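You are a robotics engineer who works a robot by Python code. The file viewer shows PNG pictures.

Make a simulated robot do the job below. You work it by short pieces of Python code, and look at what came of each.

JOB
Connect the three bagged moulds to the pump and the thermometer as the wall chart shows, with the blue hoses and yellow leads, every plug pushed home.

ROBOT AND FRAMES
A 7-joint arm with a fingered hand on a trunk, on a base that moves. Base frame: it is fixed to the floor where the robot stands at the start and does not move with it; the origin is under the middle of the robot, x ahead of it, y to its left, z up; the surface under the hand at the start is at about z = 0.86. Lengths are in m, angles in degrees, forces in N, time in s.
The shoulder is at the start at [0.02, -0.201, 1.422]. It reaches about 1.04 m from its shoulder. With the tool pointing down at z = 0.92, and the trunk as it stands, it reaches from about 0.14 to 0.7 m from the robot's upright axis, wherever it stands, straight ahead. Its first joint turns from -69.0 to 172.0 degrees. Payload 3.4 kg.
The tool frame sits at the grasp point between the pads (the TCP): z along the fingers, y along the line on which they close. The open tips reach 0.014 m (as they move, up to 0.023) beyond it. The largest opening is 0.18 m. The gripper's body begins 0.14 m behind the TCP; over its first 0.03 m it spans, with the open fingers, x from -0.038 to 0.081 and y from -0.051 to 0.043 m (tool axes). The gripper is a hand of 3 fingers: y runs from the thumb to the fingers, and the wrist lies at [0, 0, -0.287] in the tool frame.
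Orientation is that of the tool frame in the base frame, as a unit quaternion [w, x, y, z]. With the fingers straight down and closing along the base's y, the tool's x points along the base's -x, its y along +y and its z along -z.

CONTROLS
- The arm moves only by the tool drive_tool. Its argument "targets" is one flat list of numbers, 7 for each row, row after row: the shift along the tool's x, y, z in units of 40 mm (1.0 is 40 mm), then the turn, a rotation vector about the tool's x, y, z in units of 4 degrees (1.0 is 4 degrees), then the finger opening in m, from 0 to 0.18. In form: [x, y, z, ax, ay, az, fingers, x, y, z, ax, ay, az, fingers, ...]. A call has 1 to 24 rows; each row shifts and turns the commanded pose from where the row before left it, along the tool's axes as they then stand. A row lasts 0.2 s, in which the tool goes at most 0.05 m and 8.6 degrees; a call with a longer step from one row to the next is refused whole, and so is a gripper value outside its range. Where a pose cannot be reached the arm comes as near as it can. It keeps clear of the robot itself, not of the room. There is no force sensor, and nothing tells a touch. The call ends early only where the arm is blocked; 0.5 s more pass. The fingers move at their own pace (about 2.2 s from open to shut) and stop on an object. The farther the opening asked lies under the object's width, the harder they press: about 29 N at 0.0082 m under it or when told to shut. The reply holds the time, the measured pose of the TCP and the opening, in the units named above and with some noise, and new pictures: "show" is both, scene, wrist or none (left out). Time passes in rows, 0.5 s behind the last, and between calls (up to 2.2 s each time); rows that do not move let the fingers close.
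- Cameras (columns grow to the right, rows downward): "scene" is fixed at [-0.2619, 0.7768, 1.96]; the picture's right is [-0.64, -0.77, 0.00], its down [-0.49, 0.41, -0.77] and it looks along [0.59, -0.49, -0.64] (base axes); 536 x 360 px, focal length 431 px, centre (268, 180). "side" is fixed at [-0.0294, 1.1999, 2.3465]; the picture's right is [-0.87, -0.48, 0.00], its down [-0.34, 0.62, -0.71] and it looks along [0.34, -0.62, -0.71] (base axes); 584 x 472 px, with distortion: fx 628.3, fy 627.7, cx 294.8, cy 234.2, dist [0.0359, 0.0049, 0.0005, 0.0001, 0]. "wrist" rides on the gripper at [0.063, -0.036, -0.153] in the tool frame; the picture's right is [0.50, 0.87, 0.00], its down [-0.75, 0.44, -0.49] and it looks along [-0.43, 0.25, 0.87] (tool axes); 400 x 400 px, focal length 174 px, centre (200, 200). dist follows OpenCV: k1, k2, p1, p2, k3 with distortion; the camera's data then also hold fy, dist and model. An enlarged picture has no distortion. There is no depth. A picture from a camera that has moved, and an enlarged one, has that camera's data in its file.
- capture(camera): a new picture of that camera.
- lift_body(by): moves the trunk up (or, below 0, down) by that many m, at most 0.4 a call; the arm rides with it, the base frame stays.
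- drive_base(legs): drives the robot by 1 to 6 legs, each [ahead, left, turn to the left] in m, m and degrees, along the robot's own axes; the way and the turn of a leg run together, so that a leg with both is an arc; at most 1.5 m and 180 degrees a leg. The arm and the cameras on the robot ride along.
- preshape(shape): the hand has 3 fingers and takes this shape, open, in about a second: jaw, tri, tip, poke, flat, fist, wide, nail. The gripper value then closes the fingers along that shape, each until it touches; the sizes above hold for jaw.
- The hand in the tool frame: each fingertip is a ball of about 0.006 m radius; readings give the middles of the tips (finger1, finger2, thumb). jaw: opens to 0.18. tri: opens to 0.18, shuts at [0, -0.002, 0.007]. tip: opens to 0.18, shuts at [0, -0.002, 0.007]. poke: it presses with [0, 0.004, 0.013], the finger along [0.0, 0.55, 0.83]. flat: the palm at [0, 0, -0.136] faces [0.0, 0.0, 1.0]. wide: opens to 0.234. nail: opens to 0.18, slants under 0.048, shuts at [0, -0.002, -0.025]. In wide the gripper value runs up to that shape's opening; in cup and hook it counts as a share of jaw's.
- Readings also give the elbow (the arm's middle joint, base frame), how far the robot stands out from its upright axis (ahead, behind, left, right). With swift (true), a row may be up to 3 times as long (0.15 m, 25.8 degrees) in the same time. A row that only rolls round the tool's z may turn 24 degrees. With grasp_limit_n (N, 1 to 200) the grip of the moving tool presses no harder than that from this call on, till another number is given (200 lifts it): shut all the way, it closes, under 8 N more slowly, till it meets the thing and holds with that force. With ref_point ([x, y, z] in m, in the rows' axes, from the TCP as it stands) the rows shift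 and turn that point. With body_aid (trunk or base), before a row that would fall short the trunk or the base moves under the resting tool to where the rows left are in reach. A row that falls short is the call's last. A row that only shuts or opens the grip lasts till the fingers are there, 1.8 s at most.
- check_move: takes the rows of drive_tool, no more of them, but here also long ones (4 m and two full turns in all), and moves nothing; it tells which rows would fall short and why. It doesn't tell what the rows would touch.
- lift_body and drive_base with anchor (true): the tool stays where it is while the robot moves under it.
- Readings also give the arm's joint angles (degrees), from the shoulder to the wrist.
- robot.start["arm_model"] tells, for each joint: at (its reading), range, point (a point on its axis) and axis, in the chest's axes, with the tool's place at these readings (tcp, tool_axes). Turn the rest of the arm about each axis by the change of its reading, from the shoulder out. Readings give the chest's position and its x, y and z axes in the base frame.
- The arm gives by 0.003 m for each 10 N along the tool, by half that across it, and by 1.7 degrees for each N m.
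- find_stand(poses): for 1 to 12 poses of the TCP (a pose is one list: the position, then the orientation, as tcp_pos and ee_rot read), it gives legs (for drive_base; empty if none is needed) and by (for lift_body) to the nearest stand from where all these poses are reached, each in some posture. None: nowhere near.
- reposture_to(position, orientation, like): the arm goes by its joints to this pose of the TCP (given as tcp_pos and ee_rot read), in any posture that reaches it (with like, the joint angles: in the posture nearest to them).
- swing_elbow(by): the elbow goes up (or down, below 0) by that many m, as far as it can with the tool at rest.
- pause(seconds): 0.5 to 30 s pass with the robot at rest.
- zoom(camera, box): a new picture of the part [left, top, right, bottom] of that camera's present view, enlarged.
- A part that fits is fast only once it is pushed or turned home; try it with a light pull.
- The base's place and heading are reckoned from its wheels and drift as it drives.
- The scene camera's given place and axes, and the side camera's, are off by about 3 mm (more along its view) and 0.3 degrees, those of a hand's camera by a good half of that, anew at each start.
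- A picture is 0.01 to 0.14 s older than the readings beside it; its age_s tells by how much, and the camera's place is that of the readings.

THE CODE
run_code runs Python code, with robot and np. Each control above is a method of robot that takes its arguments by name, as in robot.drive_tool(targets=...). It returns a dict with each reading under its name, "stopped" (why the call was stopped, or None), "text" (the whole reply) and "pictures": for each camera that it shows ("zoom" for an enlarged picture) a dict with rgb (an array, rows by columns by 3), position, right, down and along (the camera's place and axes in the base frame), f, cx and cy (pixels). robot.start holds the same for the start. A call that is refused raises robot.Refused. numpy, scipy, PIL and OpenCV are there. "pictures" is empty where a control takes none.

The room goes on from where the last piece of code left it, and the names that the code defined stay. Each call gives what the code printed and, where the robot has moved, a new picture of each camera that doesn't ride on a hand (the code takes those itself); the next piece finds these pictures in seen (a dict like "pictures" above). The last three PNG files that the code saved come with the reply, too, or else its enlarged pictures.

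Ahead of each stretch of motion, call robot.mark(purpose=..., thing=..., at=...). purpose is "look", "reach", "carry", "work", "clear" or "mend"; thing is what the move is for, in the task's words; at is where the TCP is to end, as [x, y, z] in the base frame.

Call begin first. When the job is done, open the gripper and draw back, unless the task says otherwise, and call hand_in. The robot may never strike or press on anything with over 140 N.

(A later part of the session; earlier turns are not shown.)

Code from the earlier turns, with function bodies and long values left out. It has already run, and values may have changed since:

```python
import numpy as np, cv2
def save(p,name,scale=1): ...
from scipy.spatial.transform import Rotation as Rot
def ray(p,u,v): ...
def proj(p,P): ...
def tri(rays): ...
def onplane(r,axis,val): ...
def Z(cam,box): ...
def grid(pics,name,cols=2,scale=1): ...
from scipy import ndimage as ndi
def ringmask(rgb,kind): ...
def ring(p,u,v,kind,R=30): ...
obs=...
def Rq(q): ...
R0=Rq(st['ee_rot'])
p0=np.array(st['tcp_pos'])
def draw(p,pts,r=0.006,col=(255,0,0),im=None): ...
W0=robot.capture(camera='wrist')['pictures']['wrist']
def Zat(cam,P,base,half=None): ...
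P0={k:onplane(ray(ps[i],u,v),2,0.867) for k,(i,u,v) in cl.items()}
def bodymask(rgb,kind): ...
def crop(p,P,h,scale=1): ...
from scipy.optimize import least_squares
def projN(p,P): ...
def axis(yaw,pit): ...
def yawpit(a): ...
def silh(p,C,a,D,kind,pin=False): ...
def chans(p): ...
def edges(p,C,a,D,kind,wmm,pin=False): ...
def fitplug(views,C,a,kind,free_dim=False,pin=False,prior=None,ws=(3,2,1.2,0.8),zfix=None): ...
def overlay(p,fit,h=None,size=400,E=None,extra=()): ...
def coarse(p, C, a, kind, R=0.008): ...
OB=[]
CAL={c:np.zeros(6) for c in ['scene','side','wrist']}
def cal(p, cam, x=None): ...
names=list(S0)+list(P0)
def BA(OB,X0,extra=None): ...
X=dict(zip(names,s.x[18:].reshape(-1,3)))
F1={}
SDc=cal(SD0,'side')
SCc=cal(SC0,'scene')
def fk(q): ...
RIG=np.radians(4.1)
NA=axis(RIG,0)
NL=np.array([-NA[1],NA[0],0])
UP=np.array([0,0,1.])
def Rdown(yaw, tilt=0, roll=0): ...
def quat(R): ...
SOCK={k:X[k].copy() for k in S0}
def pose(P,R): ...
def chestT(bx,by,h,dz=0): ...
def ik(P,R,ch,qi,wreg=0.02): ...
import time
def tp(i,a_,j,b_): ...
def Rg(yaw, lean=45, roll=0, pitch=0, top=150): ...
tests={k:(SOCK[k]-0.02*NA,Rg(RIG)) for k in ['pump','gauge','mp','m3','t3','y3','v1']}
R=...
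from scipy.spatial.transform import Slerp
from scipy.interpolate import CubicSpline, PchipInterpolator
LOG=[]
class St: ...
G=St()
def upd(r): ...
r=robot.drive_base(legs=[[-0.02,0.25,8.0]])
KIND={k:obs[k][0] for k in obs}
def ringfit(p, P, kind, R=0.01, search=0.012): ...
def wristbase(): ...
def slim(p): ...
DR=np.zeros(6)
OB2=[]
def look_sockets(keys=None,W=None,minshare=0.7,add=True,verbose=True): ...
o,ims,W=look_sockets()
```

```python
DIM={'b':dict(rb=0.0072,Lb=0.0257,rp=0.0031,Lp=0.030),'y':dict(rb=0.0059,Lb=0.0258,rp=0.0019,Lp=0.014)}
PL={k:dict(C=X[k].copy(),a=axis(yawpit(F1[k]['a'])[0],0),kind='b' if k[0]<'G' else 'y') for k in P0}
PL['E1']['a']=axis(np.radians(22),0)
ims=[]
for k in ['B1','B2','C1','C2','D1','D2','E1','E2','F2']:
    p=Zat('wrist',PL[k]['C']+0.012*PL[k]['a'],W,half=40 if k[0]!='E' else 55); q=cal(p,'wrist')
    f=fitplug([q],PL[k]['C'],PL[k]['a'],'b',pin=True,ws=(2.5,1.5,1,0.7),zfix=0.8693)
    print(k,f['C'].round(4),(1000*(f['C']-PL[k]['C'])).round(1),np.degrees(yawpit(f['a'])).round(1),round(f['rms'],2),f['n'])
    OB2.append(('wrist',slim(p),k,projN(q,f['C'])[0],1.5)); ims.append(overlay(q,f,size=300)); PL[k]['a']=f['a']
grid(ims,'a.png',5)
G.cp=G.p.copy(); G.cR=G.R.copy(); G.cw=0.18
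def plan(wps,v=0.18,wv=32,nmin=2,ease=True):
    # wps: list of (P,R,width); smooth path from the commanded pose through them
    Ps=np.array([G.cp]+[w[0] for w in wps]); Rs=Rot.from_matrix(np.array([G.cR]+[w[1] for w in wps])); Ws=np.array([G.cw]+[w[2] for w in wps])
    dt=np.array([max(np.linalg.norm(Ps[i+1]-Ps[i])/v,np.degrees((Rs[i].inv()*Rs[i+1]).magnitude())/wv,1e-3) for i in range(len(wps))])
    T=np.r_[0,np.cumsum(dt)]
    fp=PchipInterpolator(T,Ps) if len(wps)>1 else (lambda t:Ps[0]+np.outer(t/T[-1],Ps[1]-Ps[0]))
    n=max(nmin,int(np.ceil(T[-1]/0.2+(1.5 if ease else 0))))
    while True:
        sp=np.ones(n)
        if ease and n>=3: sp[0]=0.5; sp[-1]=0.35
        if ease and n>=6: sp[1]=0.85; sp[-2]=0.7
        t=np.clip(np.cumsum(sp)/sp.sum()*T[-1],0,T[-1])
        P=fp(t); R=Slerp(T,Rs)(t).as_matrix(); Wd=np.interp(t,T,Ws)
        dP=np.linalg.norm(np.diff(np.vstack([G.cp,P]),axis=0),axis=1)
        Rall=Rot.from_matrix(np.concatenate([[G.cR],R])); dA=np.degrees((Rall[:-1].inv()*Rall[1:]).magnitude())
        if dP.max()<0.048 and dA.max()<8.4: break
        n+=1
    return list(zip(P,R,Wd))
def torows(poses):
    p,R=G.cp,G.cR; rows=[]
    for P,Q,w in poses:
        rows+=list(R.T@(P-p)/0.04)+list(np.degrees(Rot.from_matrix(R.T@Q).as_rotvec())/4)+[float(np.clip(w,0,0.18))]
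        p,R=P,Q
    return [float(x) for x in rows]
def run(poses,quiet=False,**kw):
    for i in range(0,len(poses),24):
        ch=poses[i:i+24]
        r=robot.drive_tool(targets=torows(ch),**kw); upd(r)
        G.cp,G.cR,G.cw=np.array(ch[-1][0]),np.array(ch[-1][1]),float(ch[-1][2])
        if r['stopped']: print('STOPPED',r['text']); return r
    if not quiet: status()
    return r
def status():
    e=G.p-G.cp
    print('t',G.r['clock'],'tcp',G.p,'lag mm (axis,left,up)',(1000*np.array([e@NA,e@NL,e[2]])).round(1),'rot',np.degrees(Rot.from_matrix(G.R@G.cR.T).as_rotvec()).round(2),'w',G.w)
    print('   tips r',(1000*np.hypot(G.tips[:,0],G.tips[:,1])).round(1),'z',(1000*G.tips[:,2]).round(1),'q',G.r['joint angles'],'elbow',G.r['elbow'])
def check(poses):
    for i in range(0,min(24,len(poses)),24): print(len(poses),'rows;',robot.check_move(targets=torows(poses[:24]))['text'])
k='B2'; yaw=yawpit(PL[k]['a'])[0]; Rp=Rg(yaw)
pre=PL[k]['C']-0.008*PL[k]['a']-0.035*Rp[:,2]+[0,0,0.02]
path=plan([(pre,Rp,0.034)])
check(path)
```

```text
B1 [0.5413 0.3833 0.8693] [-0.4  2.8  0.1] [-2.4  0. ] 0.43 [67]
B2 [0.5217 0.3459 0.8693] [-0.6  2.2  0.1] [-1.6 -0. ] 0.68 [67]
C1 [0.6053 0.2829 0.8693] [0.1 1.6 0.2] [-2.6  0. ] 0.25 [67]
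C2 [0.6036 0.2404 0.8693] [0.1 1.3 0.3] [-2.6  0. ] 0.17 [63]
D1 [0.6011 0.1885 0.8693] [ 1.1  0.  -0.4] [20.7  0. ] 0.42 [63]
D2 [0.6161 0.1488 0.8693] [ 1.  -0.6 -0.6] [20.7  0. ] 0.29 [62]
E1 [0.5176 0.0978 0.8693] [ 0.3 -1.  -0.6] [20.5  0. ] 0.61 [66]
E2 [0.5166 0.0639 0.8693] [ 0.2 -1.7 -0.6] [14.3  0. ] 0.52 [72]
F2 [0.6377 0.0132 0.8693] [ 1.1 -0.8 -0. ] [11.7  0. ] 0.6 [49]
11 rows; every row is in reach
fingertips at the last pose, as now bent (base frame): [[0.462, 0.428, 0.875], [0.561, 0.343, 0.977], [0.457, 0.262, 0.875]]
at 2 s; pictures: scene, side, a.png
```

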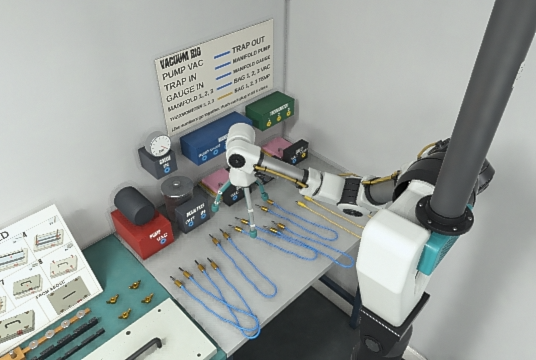

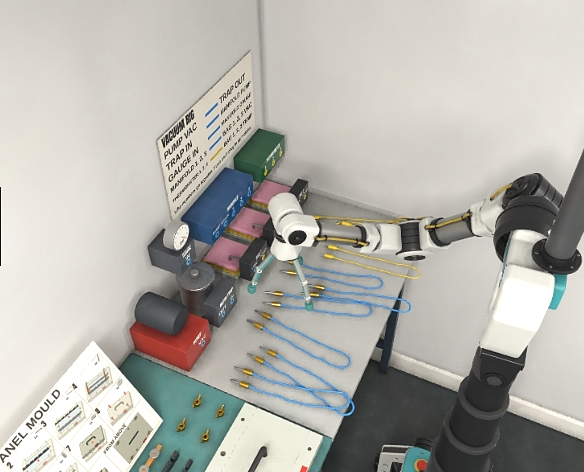

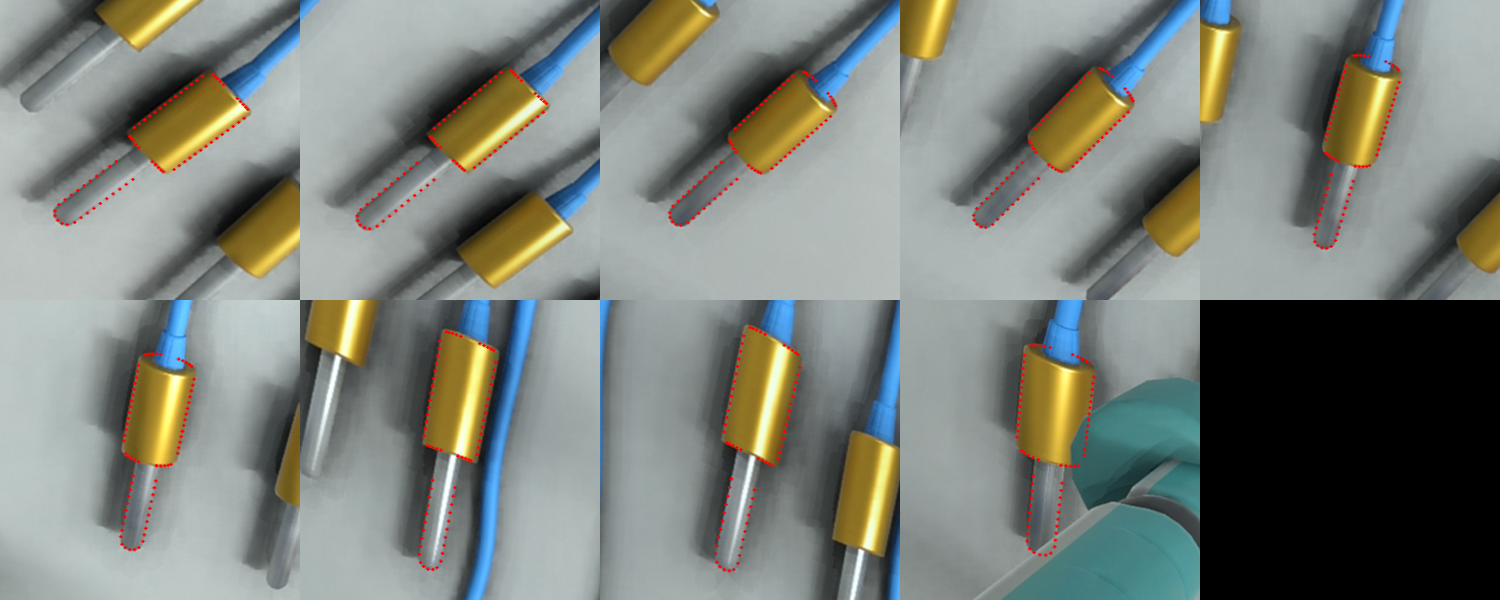

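```python
robot.mark(purpose='reach',thing='blue hose plug for TRAP OUT',at=[float(x) for x in pre])
r=run(path)
print(r['text'])
o,ims,W=look_sockets(); grid(ims,'a.png',5,0.8); save(W,'b.png',2)
z1=Zat('side',G.p-0.04*G.R[:,2],SDc); z2=Zat('scene',G.p-0.04*G.R[:,2],SCc)
def tipsW(): return [G.p+G.R@t for t in G.tips]
grid([draw(cal(z1,'side'),tipsW()),draw(cal(z2,'scene'),tipsW())],'c.png',2,1.3)
```

```text
t 5.9 tcp [0.4874 0.3451 0.9131] lag mm (axis,left,up) [-2.2  0.7 -0.8] rot [0.07 0.1  0.2 ] w 0.0325
   tips r [22.5 22.8 22.3] z [6.6 6.5 8.6] q [11.4, 6.5, -59.3, 99.3, -28.8, -82.8, 9.0] elbow [0.1043, 0.0466, 1.0488]
clock: 5.9
tcp_pos: [0.4874, 0.3451, 0.9131]
ee_rot: [0.37, 0.25, 0.89, 0.095]
width: 0.0325
shape: jaw
fingertips: [[0.0196, 0.011, 0.0066], [-0.0197, 0.0114, 0.0065], [-0.0002, -0.0223, 0.0086]]
joint angles: [11.4, 6.5, -59.3, 99.3, -28.8, -82.8, 9.0]
elbow: [0.1043, 0.0466, 1.0488]
joints allow a turn about the tool's z of: [70.0, -260.0]
trunk travel left (down, up): [-0.528, 0.015]
robot x, y, heading: [-0.0352, 0.2489, 8.1]
stands out: [0.563, 0.278, 0.256, 0.289]
chest position: [-0.0328, 0.2448, 1.422]
chest axes: [[0.9905, 0.1374, -0.0016], [-0.1374, 0.9905, 0.0019], [0.0018, -0.0017, 1.0]]
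pump share 1.0 scale 1.016 off mm [-0.   0.6  0.4]
tout share 0.56 scale 1.015 off mm [ 0.   0.3 -0. ]
tin share 1.0 scale 1.014 off mm [ 0.   0.3 -0.3]
mp share 1.0 scale 1.008 off mm [ 0.2  0.3 -0.6]
mg share 1.0 scale 1.012 off mm [ 0.3  0.3 -0.7]
t1 share 1.0 scale 1.012 off mm [ 1.1  0.9 -1.6]
v2 share 1.0 scale 1.012 off mm [ 0.4  0.6 -0.9]
y2 share 1.0 scale 1.01 off mm [ 0.6  0.7 -1.2]
at 6 s; pictures: scene, side, a.png, b.png, c.png
```

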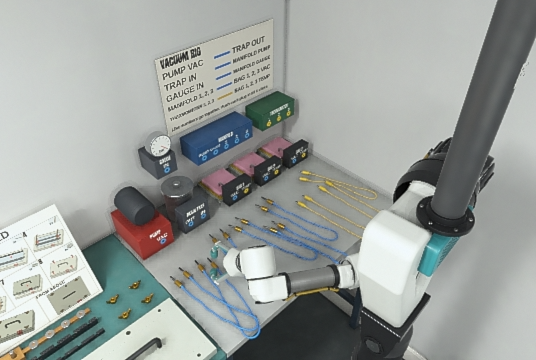

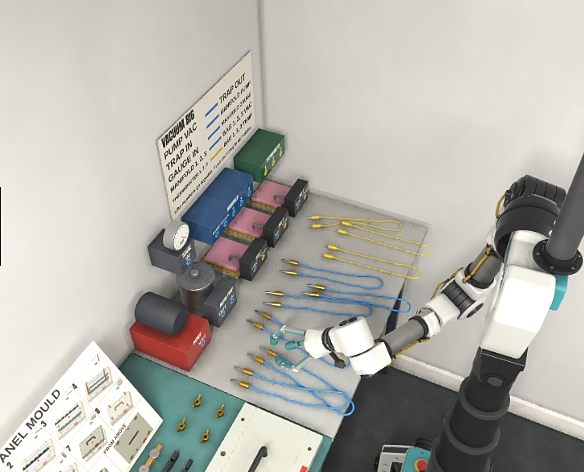

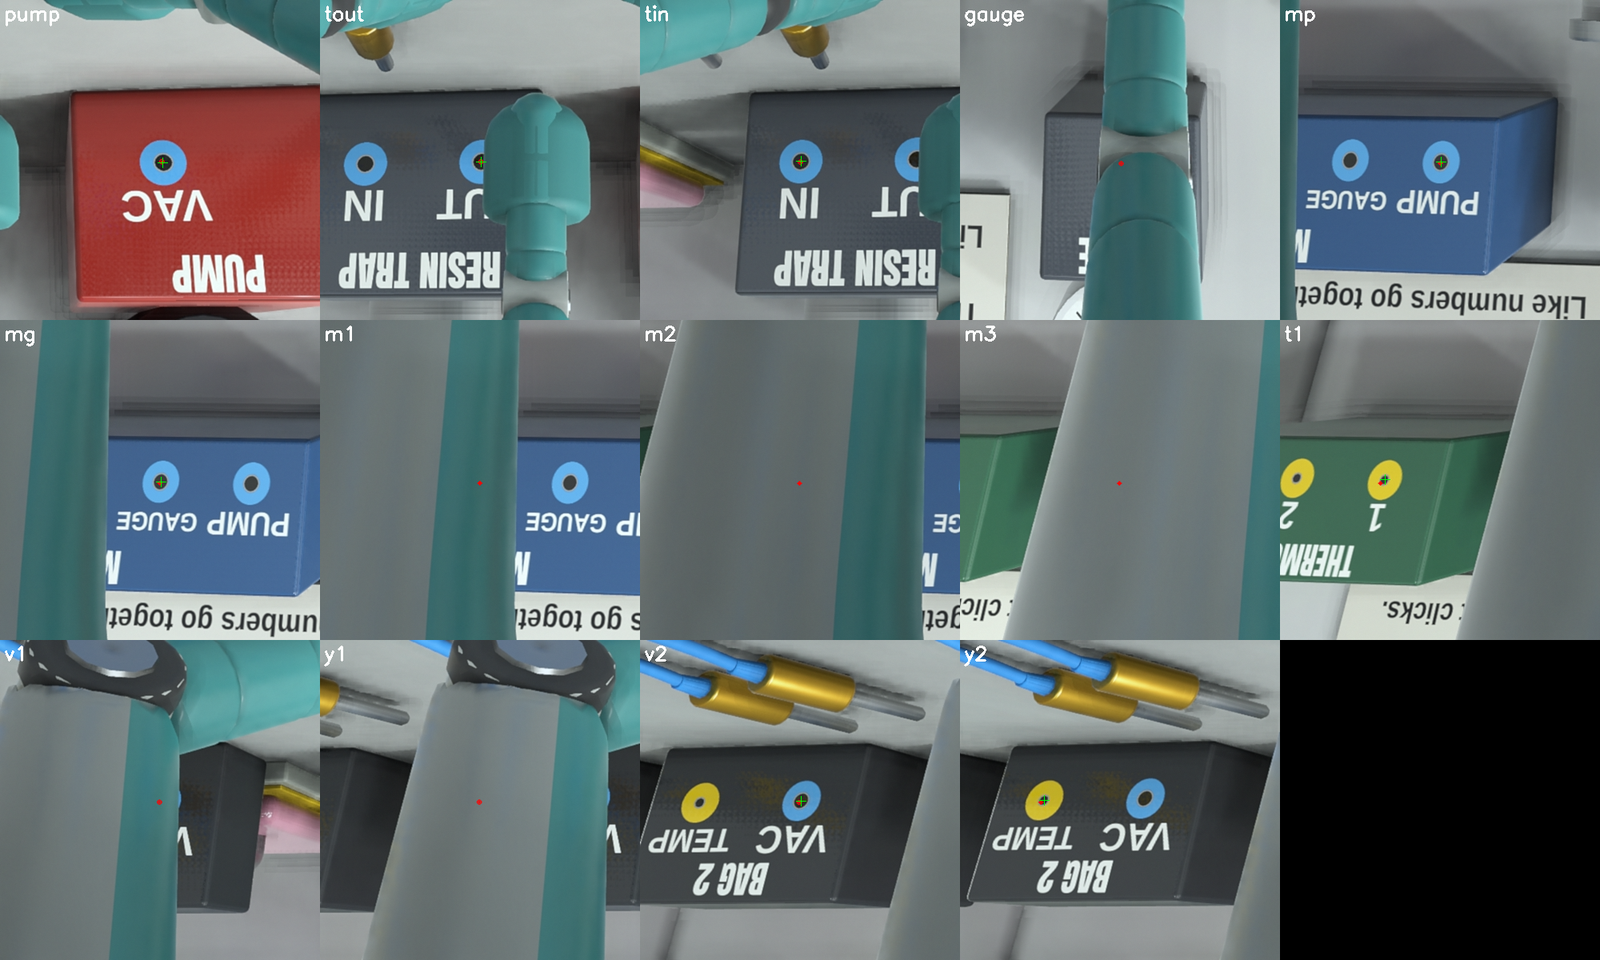

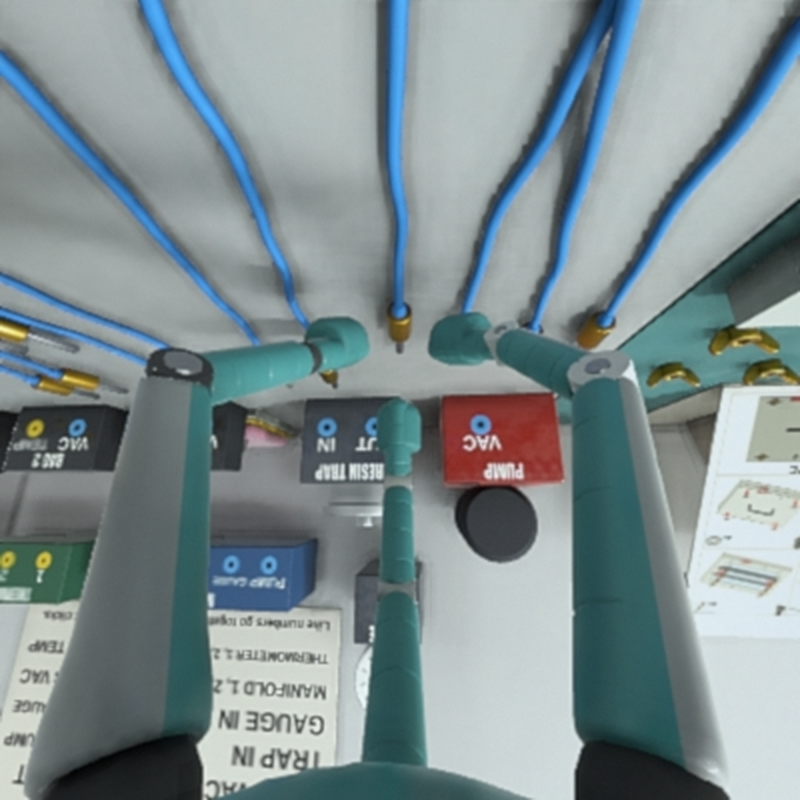

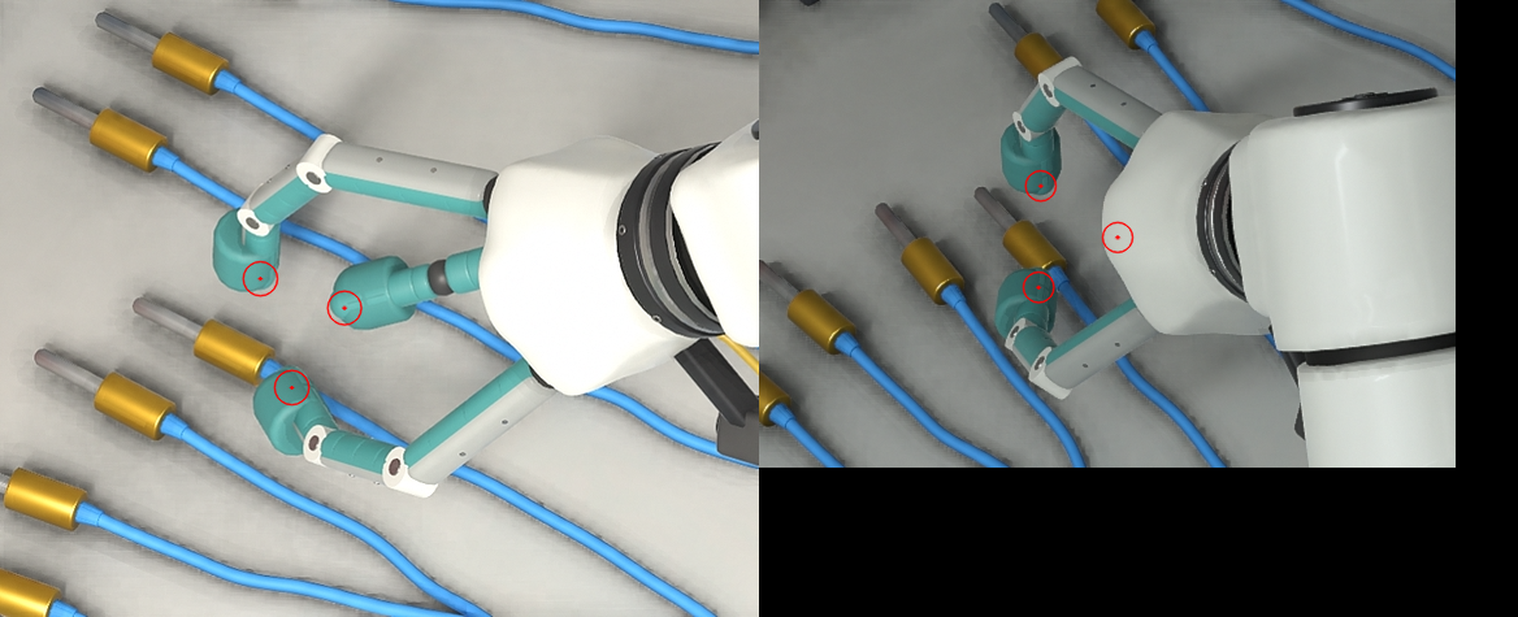

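```python
ims=[]
for i in range(3):
    p=Zat('wrist',tipsW()[i],W); q=crop(cal(p,'wrist'),tipsW()[i],80,2.5); ims.append(draw(q,[tipsW()[i]]))
for k in ['B2','F1','F2','E2','E1']:
    p=Zat('wrist',PL[k]['C']+0.012*PL[k]['a'],W); q=cal(p,'wrist')
    f=fitplug([q],PL[k]['C'],PL[k]['a'],'b',pin=True,ws=(2.5,1.5,1,0.7))
    print(k,f['C'].round(4),(1000*(f['C']-PL[k]['C'])).round(1),np.degrees(yawpit(f['a'])).round(1),round(f['rms'],2),f['n'])
    if k in('B2','F1'): OB2.append(('wrist',slim(p),k,projN(q,f['C'])[0],1.5))
    ims.append(overlay(q,f))
grid(ims,'a.png',4)
OB=[(c,slim(p),k,uv,s_) for c,p,k,uv,s_ in OB]
def moved(p,d):
    Rm=Rot.from_rotvec(d[3:]).as_matrix(); q=dict(p); c=np.array([0,0.25,0.])
    q['position']=Rm@(p['position']-c)+c+d[:3]
    for a_ in ('right','down','along'): q[a_]=Rm@p[a_]
    return q
def cal0(p,x):
    M=np.stack([p['right'],p['down'],p['along']],1)
    U,_,Vt=np.linalg.svd(M); M=U@Vt
    M2=M@Rot.from_rotvec(x[3:]).as_matrix()
    q=dict(p); q['position']=p['position']+M@x[:3]; q['right'],q['down'],q['along']=M2.T
    return q
def cal(p,cam):
    q=cal0(p,CAL[cam])
    return q if cam=='wrist' else moved(q,DR)
OB3=[]  # known points (robot frame) seen by a camera: (cam,pic,P,uv,sigma)
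def BA2():
    global DR,X
    n0=24
    def f(x):
        cx={c:x[6*i:6*i+6] for i,c in enumerate(['scene','side','wrist'])}; d=x[18:24]
        Xd=dict(zip(names,x[n0:].reshape(-1,3))); r=[]
        for cam,p,k,uv,s in OB: r+=list((projN(moved(cal0(p,cx[cam]),d),Xd[k])[0]-uv)/s)
        for cam,p,k,uv,s in OB2: r+=list((projN(cal0(p,cx[cam]),Xd[k])[0]-uv)/s)
        for cam,p,P,uv,s in OB3:
            q=cal0(p,cx[cam]); q=q if cam=='wrist' else moved(q,d)
            r+=list((projN(q,P)[0]-uv)/s)
        for c,(sp,sa) in dict(scene=(0.003,0.3),side=(0.003,0.3),wrist=(0.0015,0.17)).items():
            r+=list(cx[c][:3]/(sp*np.array([1,1,1.7])))+list(cx[c][3:]/np.radians(sa))
        r+=list(d/np.array([0.004,0.004,0.0005,0.0005,0.0005,0.006]))
        for g,s in ((['v1','y1','v2','y2','v3','y3'],2e-4),(['mp','mg','m1','m2','m3'],2e-4),(['t1','t2','t3'],2e-4),(['tin','tout'],2e-4),([k for k in P0 if k[0]<'G'],5e-4),(['K1','K2','L1','M1','M2'],5e-4)):
            z=np.array([Xd[k][2] for k in g]); r+=list((z-z.mean())/s)
        r.append((Xd['L2'][2]-Xd['L1'][2])/0.002)
        return np.array(r)
    x0=np.r_[CAL['scene'],CAL['side'],CAL['wrist'],DR,np.array([X[k] for k in names]).ravel()]
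    s=least_squares(f,x0,x_scale=1e-3,loss='soft_l1',max_nfev=12)
    cov=np.linalg.inv(s.jac.T@s.jac); sdv=np.sqrt(np.diag(cov))
    for i,c in enumerate(['scene','side','wrist']):
        CAL[c]=s.x[6*i:6*i+6]; print(c,(CAL[c][:3]*1000).round(1),np.degrees(CAL[c][3:]).round(2),'sd',(sdv[6*i:6*i+3]*1000).round(1))
    DR=s.x[18:24]; print('drift',(DR[:3]*1000).round(1),np.degrees(DR[3:]).round(2),'rms',np.sqrt(np.mean(s.fun**2)).round(2))
    X=dict(zip(names,s.x[n0:].reshape(-1,3)))
    for k in SOCK: SOCK[k]=X[k].copy()
    return s,sdv[n0:].reshape(-1,3)
t=time.time(); s,sdv=BA2(); print(time.time()-t)
for k,e in zip(names,sdv): print(k,X[k].round(4),(e*1000).round(1))
```

```text
B2 [0.5176 0.344  0.8726] [-4.7  0.3  3.4] [-1.  -0.3] 0.38 [64]
F1 [0.6217 0.0517 0.8685] [ 1.7 -2.2 -1.1] [19.4  0.4] 0.5 [61]
F2 [0.6366 0.0138 0.8689] [-0.  -0.3 -0.4] [11.9 -0.1] 0.72 [55]
E2 [0.4781 0.1042 0.8859] [-38.2  38.6  16. ] [33.9  5.4] 1.11 [14]
E1 [0.5145 0.1006 0.8709] [-2.8  1.9  1. ] [20.4  0.5] 0.68 [34]
scene [ 0.7 -2.5  1.5] [-0.06 -0.08  0.1 ] sd [2.1 2.4 3.1]
side [ 3.6 -1.9 -1.2] [ 0.02 -0.23 -0.13] sd [2.4 2.4 3.8]
wrist [ 1.4 -0.5  3. ] [-0.09 -0.16 -0.11] sd [1.6 1.3 0.9]
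drift [1.2 0.1 1.4] [ 0.01 -0.02  0.03] rms 0.69
8.935187578201294
pump [0.6963 0.4262 0.8985] [0.8 1.5 1.5]
tout [0.7046 0.3138 0.8984] [0.7 1.5 1.5]
tin [0.7086 0.26   0.8984] [0.7 1.6 1.5]
gauge [0.7937 0.3234 1.0853] [1.  1.6 1.5]
mp [0.8052 0.1738 1.0548] [0.9 1.7 1.4]
mg [0.809  0.1239 1.0547] [1.  1.7 1.4]
m1 [0.8125 0.0742 1.0548] [1.  1.8 1.4]
m2 [0.8163 0.0243 1.0548] [1.1 1.9 1.4]
m3 [ 0.8199 -0.0255  1.0547] [1.1 1.9 1.4]
t1 [ 0.8288 -0.1404  1.0542] [1.3 2.1 1.5]
t2 [ 0.8328 -0.1952  1.0542] [1.4 2.2 1.5]
t3 [ 0.8367 -0.2498  1.0542] [1.5 2.3 1.5]
v1 [0.7195 0.1155 0.8929] [0.7 1.7 1.5]
y1 [0.7237 0.0597 0.8927] [0.8 1.8 1.5]
v2 [ 0.7314 -0.0439  0.8927] [0.9 1.9 1.5]
y2 [ 0.7355 -0.0997  0.8927] [1.  2.  1.5]
v3 [ 0.7431 -0.2034  0.8928] [1.1 2.1 1.5]
y3 [ 0.7471 -0.2591  0.8928] [1.2 2.2 1.5]
A1 [0.5357 0.4677 0.8704] [0.9 1.5 1.5]
A2 [0.5487 0.4297 0.8705] [0.8 1.5 1.5]
B1 [0.5415 0.3814 0.8706] [0.8 1.5 1.5]
B2 [0.5222 0.3446 0.8707] [0.7 1.5 1.4]
C1 [0.6051 0.2825 0.8705] [0.7 1.6 1.5]
C2 [0.6034 0.2405 0.8705] [0.8 1.6 1.5]
D1 [0.6006 0.1894 0.8707] [0.7 1.6 1.5]
D2 [0.6157 0.1502 0.8708] [0.7 1.7 1.5]
E1 [0.5181 0.0994 0.8709] [0.8 1.8 1.5]
E2 [0.5173 0.0661 0.8709] [0.8 1.8 1.5]
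F1 [0.6211 0.0547 0.8704] [0.7 1.8 1.5]
F2 [0.6378 0.0152 0.8702] [0.8 1.8 1.5]
K1 [ 0.555  -0.0659  0.8685] [0.9 1.9 1.5]
K2 [ 0.5623 -0.1072  0.8685] [0.9 2.  1.5]
L1 [ 0.5671 -0.1885  0.8686] [1.1 2.1 1.6]
L2 [ 0.5723 -0.2301  0.8686] [1.2 2.2 2.5]
M1 [ 0.6549 -0.1709  0.8687] [1.1 2.1 1.5]
M2 [ 0.6782 -0.2062  0.8687] [1.1 2.1 1.5]
at 6 s; pictures: a.png
```

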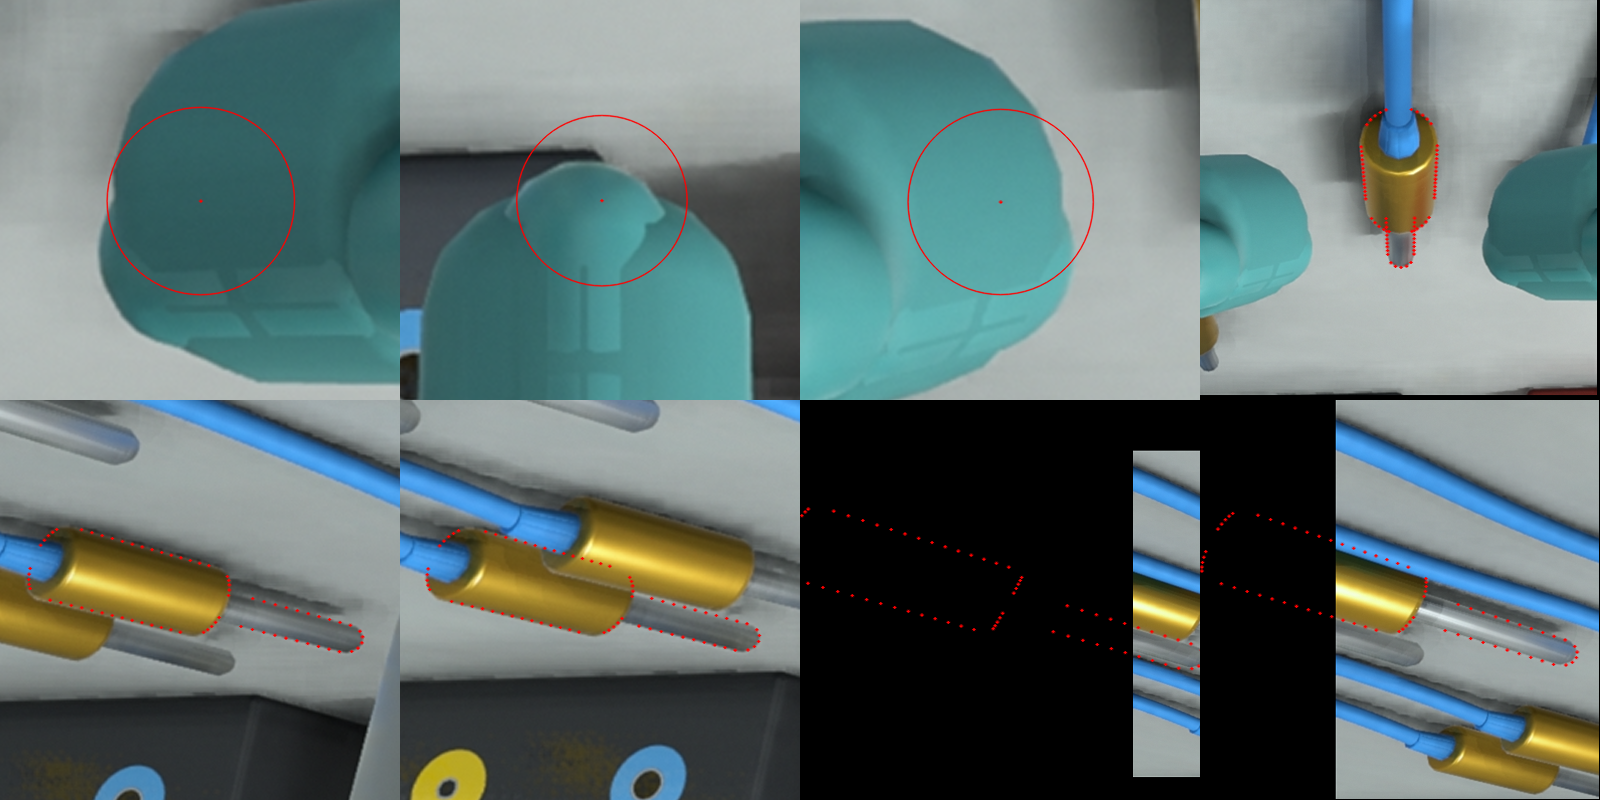

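```python
def wristbase():
    r=robot.capture(camera='wrist')
    if 'tcp_pos' in r: upd(r)
    return r['pictures']['wrist']
r=robot.capture(camera='wrist'); print(r['text'], r.keys())
for i in range(4):
    W=wristbase(); print(W['position'],W['along'],W['right'],W['age_s'])
print(G.p,G.cp)
Wst=robot.start['pictures']['wrist']
print(R0.T@(Wst['position']-p0), R0.T@Wst['right'],R0.T@Wst['down'],R0.T@Wst['along'])
print(G.R.T@(W['position']-G.p), G.R.T@W['right'],G.R.T@W['down'],G.R.T@W['along'])
```

```text
taken dict_keys(['stopped', 'text', 'taken', 'pictures'])
[0.329  0.348  0.9732] [ 0.9631 -0.0192 -0.2684] [0.0209 0.9998 0.0035] 0.086
[0.329  0.348  0.9732] [ 0.9631 -0.0192 -0.2684] [0.0209 0.9998 0.0035] 0.086
[0.329  0.348  0.9732] [ 0.9631 -0.0192 -0.2684] [0.0209 0.9998 0.0035] 0.086
[0.329  0.348  0.9732] [ 0.9631 -0.0192 -0.2684] [0.0209 0.9998 0.0035] 0.086
[0.4874 0.3451 0.9131] [0.48960443 0.34459129 0.91393055]
[ 0.0629     -0.03609373 -0.15317249] [5.00900000e-01 8.65501069e-01 3.31001069e-04] [-0.7533      0.43608533 -0.49222881] [-0.4262      0.24635951  0.87049446]
[ 0.06004897 -0.03556572 -0.15440266] [ 0.50021942  0.86591948 -0.00361779] [-0.75429603  0.43365619 -0.49274734] [-0.42517265  0.24923876  0.87010176]
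at 6 s; pictures: none, as the robot has not moved
```

```python
tl=np.arccos(0.8704); c30,s30=np.cos(np.pi/6),0.5
CAMR=np.stack([[s30,c30,0],[-c30*np.cos(tl),s30*np.cos(tl),-np.sin(tl)],[-c30*np.sin(tl),s30*np.sin(tl),np.cos(tl)]],1)
CAMP=np.array([0.0629,-0.0362,-0.1531])
def wristbase():
    W=robot.capture(camera='wrist')['pictures']['wrist']
    M=np.stack([W['right'],W['down'],W['along']],1); U,_,Vt=np.linalg.svd(M); M=U@Vt
    G.R=M@CAMR.T; G.p=W['position']-G.R@CAMP
    return W
W=wristbase(); status()
ims=[];TP=[]
for i in range(3):
    p=Zat('wrist',tipsW()[i],W); q=crop(cal(p,'wrist'),tipsW()[i],80,2.5); ims.append(draw(q,[tipsW()[i]])); TP.append(q)
grid(ims,'a.png',3)
z1=Zat('side',G.p-0.01*G.R[:,2],SDc); z2=Zat('scene',G.p-0.01*G.R[:,2],SCc)
grid([draw(crop(cal(z1,'side'),G.p,100,3),tipsW()),draw(crop(cal(z2,'scene'),G.p,100,3),tipsW())],'c.png',2)
```

```text
t 5.9 tcp [0.48847676 0.34476589 0.91607589] lag mm (axis,left,up) [-1.1  0.3  2.1] rot [0.2  0.06 0.36] w 0.0325
   tips r [22.5 22.8 22.3] z [6.6 6.5 8.6] q [11.4, 6.5, -59.3, 99.3, -28.8, -82.8, 9.0] elbow [0.1043, 0.0466, 1.0488]
at 6 s; pictures: a.png, c.png
```

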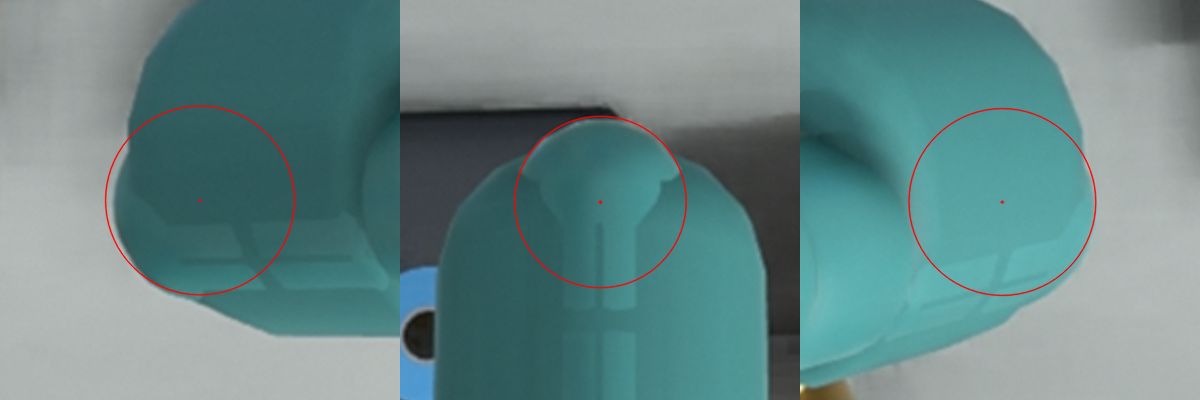

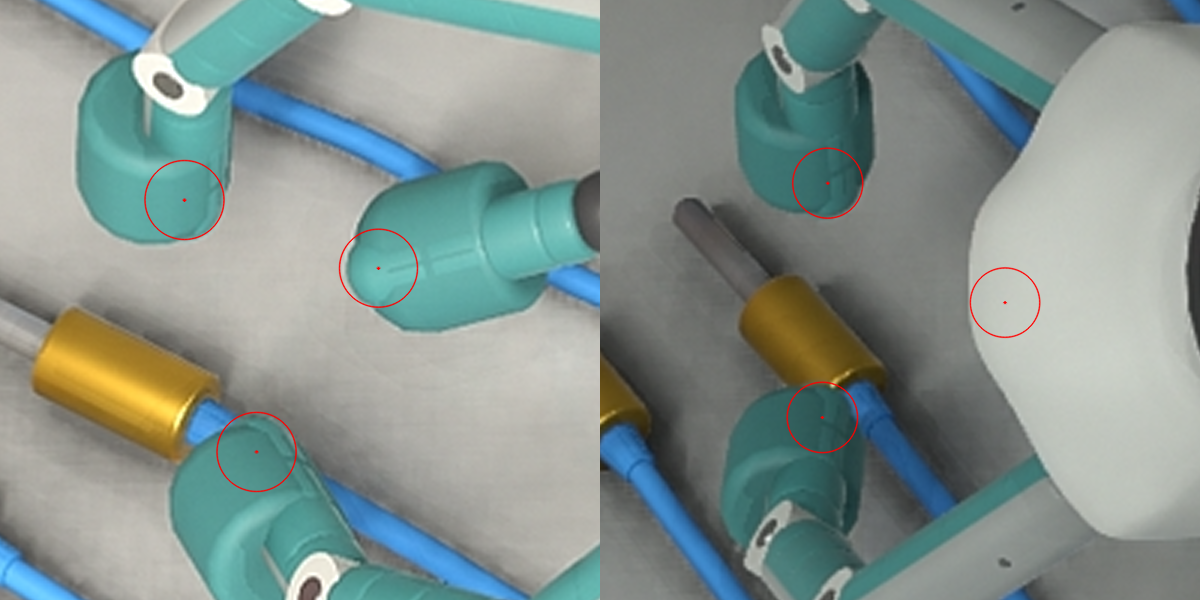

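```python
for k in PL: PL[k]['C']=X[k].copy()
ZT=0.8628
TOPV=np.array([np.cos(np.radians(150)),np.sin(np.radians(150)),0])
DELTA=0.0013
def Rgrip(yaw,lean=45,roll=0,pitch=0):
    # levels the line between finger1 and thumb
    R=Rg(yaw,lean,roll,pitch)
    t1=np.array([0.0133,0.0077,0]); t2=np.array([0,-0.0154,DELTA]); d=(t1-t2)/np.linalg.norm(t1-t2)
    d0=np.array([0.5,c30,0]); ax=np.cross(d,d0)
    return R@Rot.from_rotvec(ax).as_matrix()
def pinch_tool(kind):
    r=(DIM[kind]['rb']+0.006)/c30
    return -TOPV*r/2+np.array([0,0,0.0073])
def grasp_pose(k,back=0.0075,up=0.001,lean=45):
    p=PL[k]; R=Rgrip(yawpit(p['a'])[0],lean)
    return p['C']-back*p['a']+[0,0,up]-R@pinch_tool(p['kind']),R
G.off=G.p-G.cp   # settled pose minus commanded
G.offR=G.R@G.cR.T
def rebase():
    # take the settled measured pose as the commanded one (free air only)
    G.cp=G.p.copy(); G.cR=G.R.copy()
rebase()
Pg,Rp=grasp_pose('B2')
print(Pg,(Rp@np.array([0.0133,0.0077,0])-Rp@np.array([0,-0.0154,DELTA])).round(4))
robot.mark(purpose='reach',thing='blue hose plug for TRAP OUT',at=[float(x) for x in Pg])
path=plan([(Pg+[-0.003,0,0.012],Rp,0.027),(Pg+[0,0,0.002],Rp,0.026)],v=0.05)
r=run(path+[path[-1]])
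W=wristbase(); status()
def views(P,name='a.png',h=0.04,tips=True,extra=()):
    ps={}
    for cam,base in (('wrist',W),('side',SDc),('scene',SCc)):
        ps[cam]=cal(Zat(cam,P,base,half=45 if cam=='wrist' else None),cam)
    ims=[]
    for cam,p in ps.items():
        hh=int(h*p['f']/((P-p['position'])@p['along'])); q=crop(p,P,hh,260/hh)
        im=draw(q,tipsW()) if tips else q['rgb']
        ims.append(draw(q,extra,0.0005,(0,255,0),im))
    grid(ims,name,3); return ps
V=views(PL['B2']['C'])
```

```text
[0.51493359 0.34516592 0.88224957] [0.0007 0.0267 0.    ]
t 7.7 tcp [0.5151 0.3442 0.8823] lag mm (axis,left,up) [ 0.1 -1.  -1.9] rot [-0.23 -0.11 -0.43] w 0.0262
   tips r [18.6 19.9 19.6] z [7.2 6.6 9. ] q [13.7, 4.1, -58.7, 89.6, -29.7, -80.0, 12.0] elbow [0.1194, 0.0649, 1.0458]
t 7.7 tcp [0.51391256 0.34336829 0.88395169] lag mm (axis,left,up) [-1.1 -1.7 -0.3] rot [-0.13 -0.19 -0.29] w 0.0262
   tips r [18.6 19.9 19.6] z [7.2 6.6 9. ] q [13.7, 4.1, -58.7, 89.6, -29.7, -80.0, 12.0] elbow [0.1194, 0.0649, 1.0458]
at 8 s; pictures: scene, side, a.png
```

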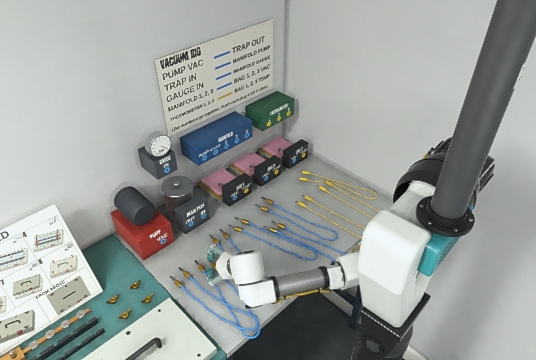

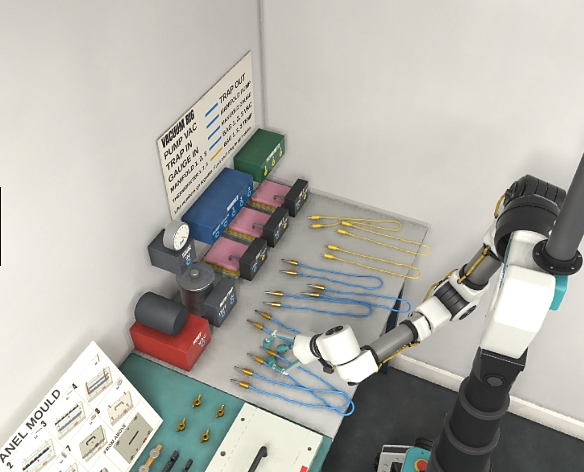

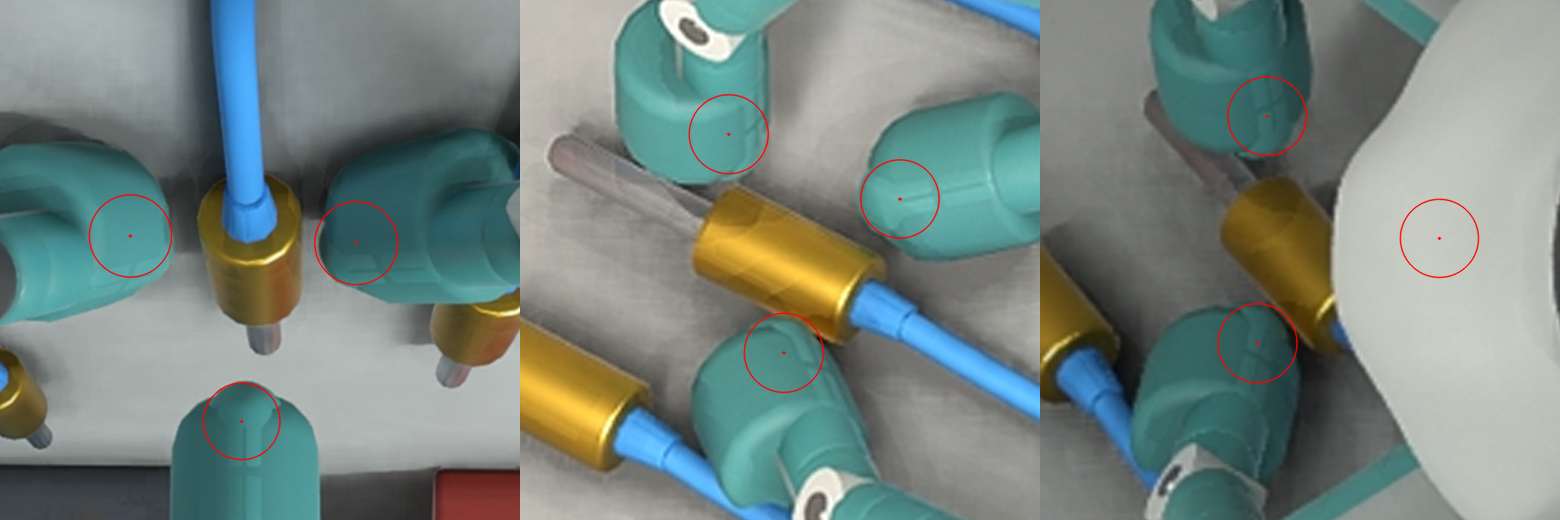

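```python
for i in range(3):
    r=robot.pause(seconds=0.5); upd(r); print(r['clock'],r['tcp_pos'],r['ee_rot'],r['fingertips'],r['width'],r['chest position'])
    W=wristbase(); print('   cam',G.p.round(4),np.round(quat(G.R),4),W['age_s'])
```

```text
8.2 [0.515, 0.3443, 0.8824] [0.377, 0.262, 0.885, 0.07] [[0.0163, 0.009, 0.0072], [-0.0176, 0.0093, 0.0066], [0.0002, -0.0196, 0.009]] 0.0262 [-0.0325, 0.245, 1.422]
   cam [0.5139 0.3435 0.884 ] [0.3783 0.2613 0.8852 0.0706] 0.098
8.7 [0.515, 0.3443, 0.8824] [0.377, 0.261, 0.886, 0.071] [[0.0163, 0.009, 0.0072], [-0.0176, 0.0093, 0.0066], [0.0002, -0.0196, 0.009]] 0.0262 [-0.0326, 0.245, 1.422]
   cam [0.5139 0.3435 0.884 ] [0.3783 0.2613 0.8852 0.0706] 0.108
9.2 [0.515, 0.3443, 0.8824] [0.377, 0.261, 0.886, 0.071] [[0.0163, 0.009, 0.0072], [-0.0176, 0.0093, 0.0066], [0.0002, -0.0196, 0.009]] 0.0262 [-0.0326, 0.245, 1.422]
   cam [0.5139 0.3434 0.8841] [0.3784 0.2613 0.8852 0.0705] 0.118
at 9 s; pictures: scene, side
```

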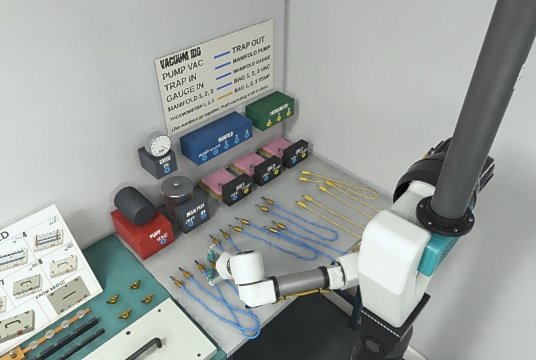

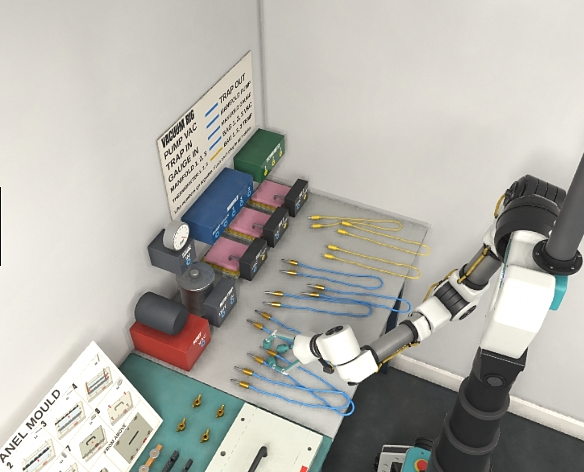

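```python
print(W0['position'],Wst['position'],W0['along'],Wst['along'])
for Wp,l in ((W0,robot.start),(OB2[0][1],LOG[0]),(OB2[-1][1],LOG[1]),(W,LOG[-1])):
    R=Rq(l['ee_rot']); print((R.T@(Wp['position']-np.array(l['tcp_pos']))*1000).round(1),(R.T@Wp['along']).round(4),(R.T@Wp['right']).round(4))
    q=np.radians(l['joint angles']); p,Rf,_=fk(q); Rc=np.array(l['chest axes']).T
    print('   fk',(np.array(l['chest position'])+Rc@p).round(4),l['tcp_pos'])
```

```text
[ 0.5245 -0.1814  1.1269] [ 0.5245 -0.1814  1.1269] [ 0.4262  0.2481 -0.87  ] [ 0.4262  0.2481 -0.87  ]
[  62.9  -36.1 -153.2] [-0.4262  0.2464  0.8705] [5.009e-01 8.655e-01 3.000e-04]
   fk [ 0.5832 -0.1417  0.9762] [0.5874, -0.145, 0.9738]
[  63.5  -36.6 -154.7] [-0.427   0.2477  0.8696] [ 5.011e-01  8.654e-01 -4.000e-04]
   fk [0.5603 0.1887 0.9749] [0.5656, 0.1857, 0.974]
[  60.   -35.6 -154.4] [-0.4252  0.2492  0.8701] [ 0.5002  0.8659 -0.0036]
   fk [0.4867 0.3482 0.9166] [0.4874, 0.3451, 0.9131]
[  62.5  -36.8 -154.8] [-0.4293  0.2458  0.869 ] [0.4996 0.8662 0.0018]
   fk [0.5129 0.347  0.885 ] [0.515, 0.3443, 0.8824]
at 9 s; pictures: none, as the robot has not moved
```

```python
def pinchW(): t=tipsW(); return (t[0]+t[2])/2
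def rel(v,a=None):
    a=NA if a is None else a
    l=np.cross(UP,a); l/=np.linalg.norm(l); return (1000*np.array([v@a,v@l,v@np.cross(a,l)])).round(1)
V=views(PL['B2']['C'])
f=fitplug(list(V.values()),PL['B2']['C'],PL['B2']['a'],'b',pin=True,ws=(2,1.5,1,0.7))
print(f['C'].round(4),np.degrees(yawpit(f['a'])).round(1),f['rms'],f['n'])
print('plug - pinch',rel(f['C']-pinchW(),f['a']),[rel(t-f['C'],f['a']) for t in tipsW()])
grid([overlay(p,f) for p in V.values()],'a.png',3)
p=Zat('wrist',tipsW()[0],W); p2=Zat('wrist',tipsW()[2],W); grid([p2,p],'b.png',2,1.6)
```

```text
[0.5217 0.3435 0.8695] [-1.   0.8] 1.0121071869151699 [60, 57, 41]
plug - pinch [ 9.   1.1 -2. ] [array([-8.7, 15.3,  2.2]), array([11.1, -1.6, 23.9]), array([ -9.3, -17.6,   1.9])]
at 9 s; pictures: a.png, b.png
```

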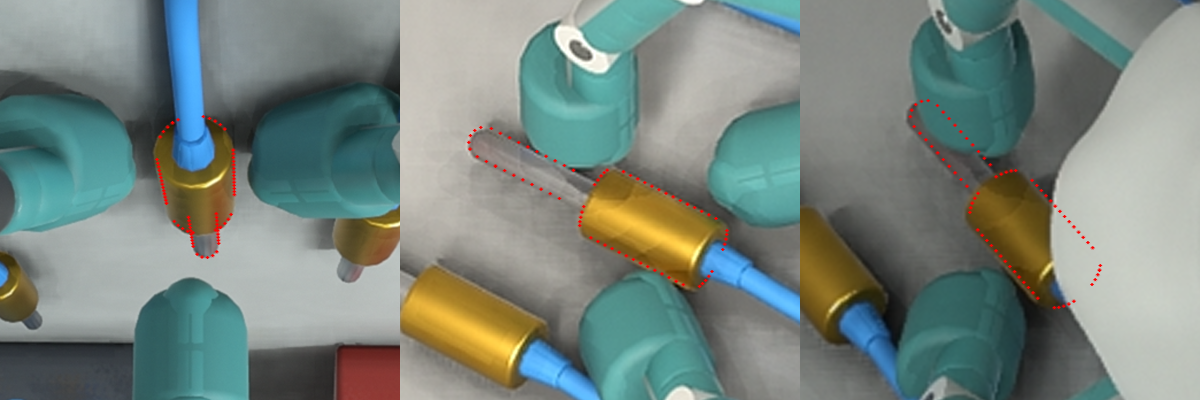

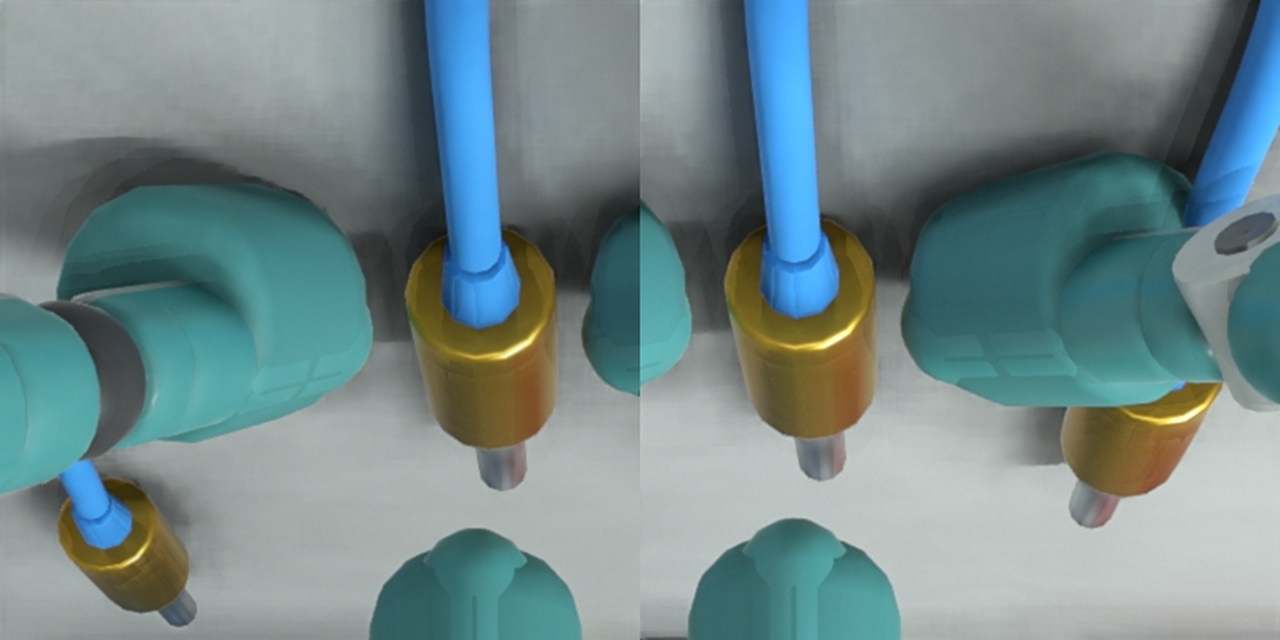

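```python
rep0=np.array(G.r['tcp_pos'])
P=G.cp+[0,0.001,-0.0026]
r=run([(P,G.cR,0.026),(P,G.cR,0.0115),(P,G.cR,0.0115)])
print((G.p-rep0)*1000, r['fingertips'])
W=wristbase(); status()
V=views(PL['B2']['C'])
f=fitplug(list(V.values())[:2],f['C'],f['a'],'b',pin=True,ws=(2,1.5,1,0.7))
print(f['C'].round(4),np.degrees(yawpit(f['a'])).round(1),f['rms'],f['n'])
print('plug - pinch',rel(f['C']-pinchW(),f['a']),[rel(t-f['C'],f['a']) for t in tipsW()])
```

```text
t 10.7 tcp [0.5147 0.346  0.8812] lag mm (axis,left,up) [-0.2 -0.1 -0.4] rot [-0.03 -0.17 -0.34] w 0.0108
   tips r [ 8.4  3.3 10.6] z [4.9 3.7 6.3] q [13.8, 3.9, -58.8, 89.3, -29.9, -79.8, 12.2] elbow [0.1176, 0.0651, 1.0529]
[-0.3  1.7 -1.2] [[0.0012, 0.0083, 0.0049], [-0.0032, -0.0008, 0.0037], [-0.0003, -0.0106, 0.0063]]
t 10.7 tcp [0.5147456  0.34537441 0.88408337] lag mm (axis,left,up) [-0.2 -0.8  2.4] rot [ 0.01 -0.32 -0.27] w 0.0108
   tips r [ 8.4  3.3 10.6] z [4.9 3.7 6.3] q [13.8, 3.9, -58.8, 89.3, -29.9, -79.8, 12.2] elbow [0.1176, 0.0651, 1.0529]
[0.5221 0.3475 0.8738] [-19.6   1.6] 0.7611257446842427 [2, 17]
plug - pinch [ 2.6  4.5 -5.8] [array([-2.6,  4.5,  8.9]), array([-1.2, -5.6,  9.5]), array([ -2.6, -13.5,   2.7])]
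at 11 s; pictures: scene, side, a.png
```

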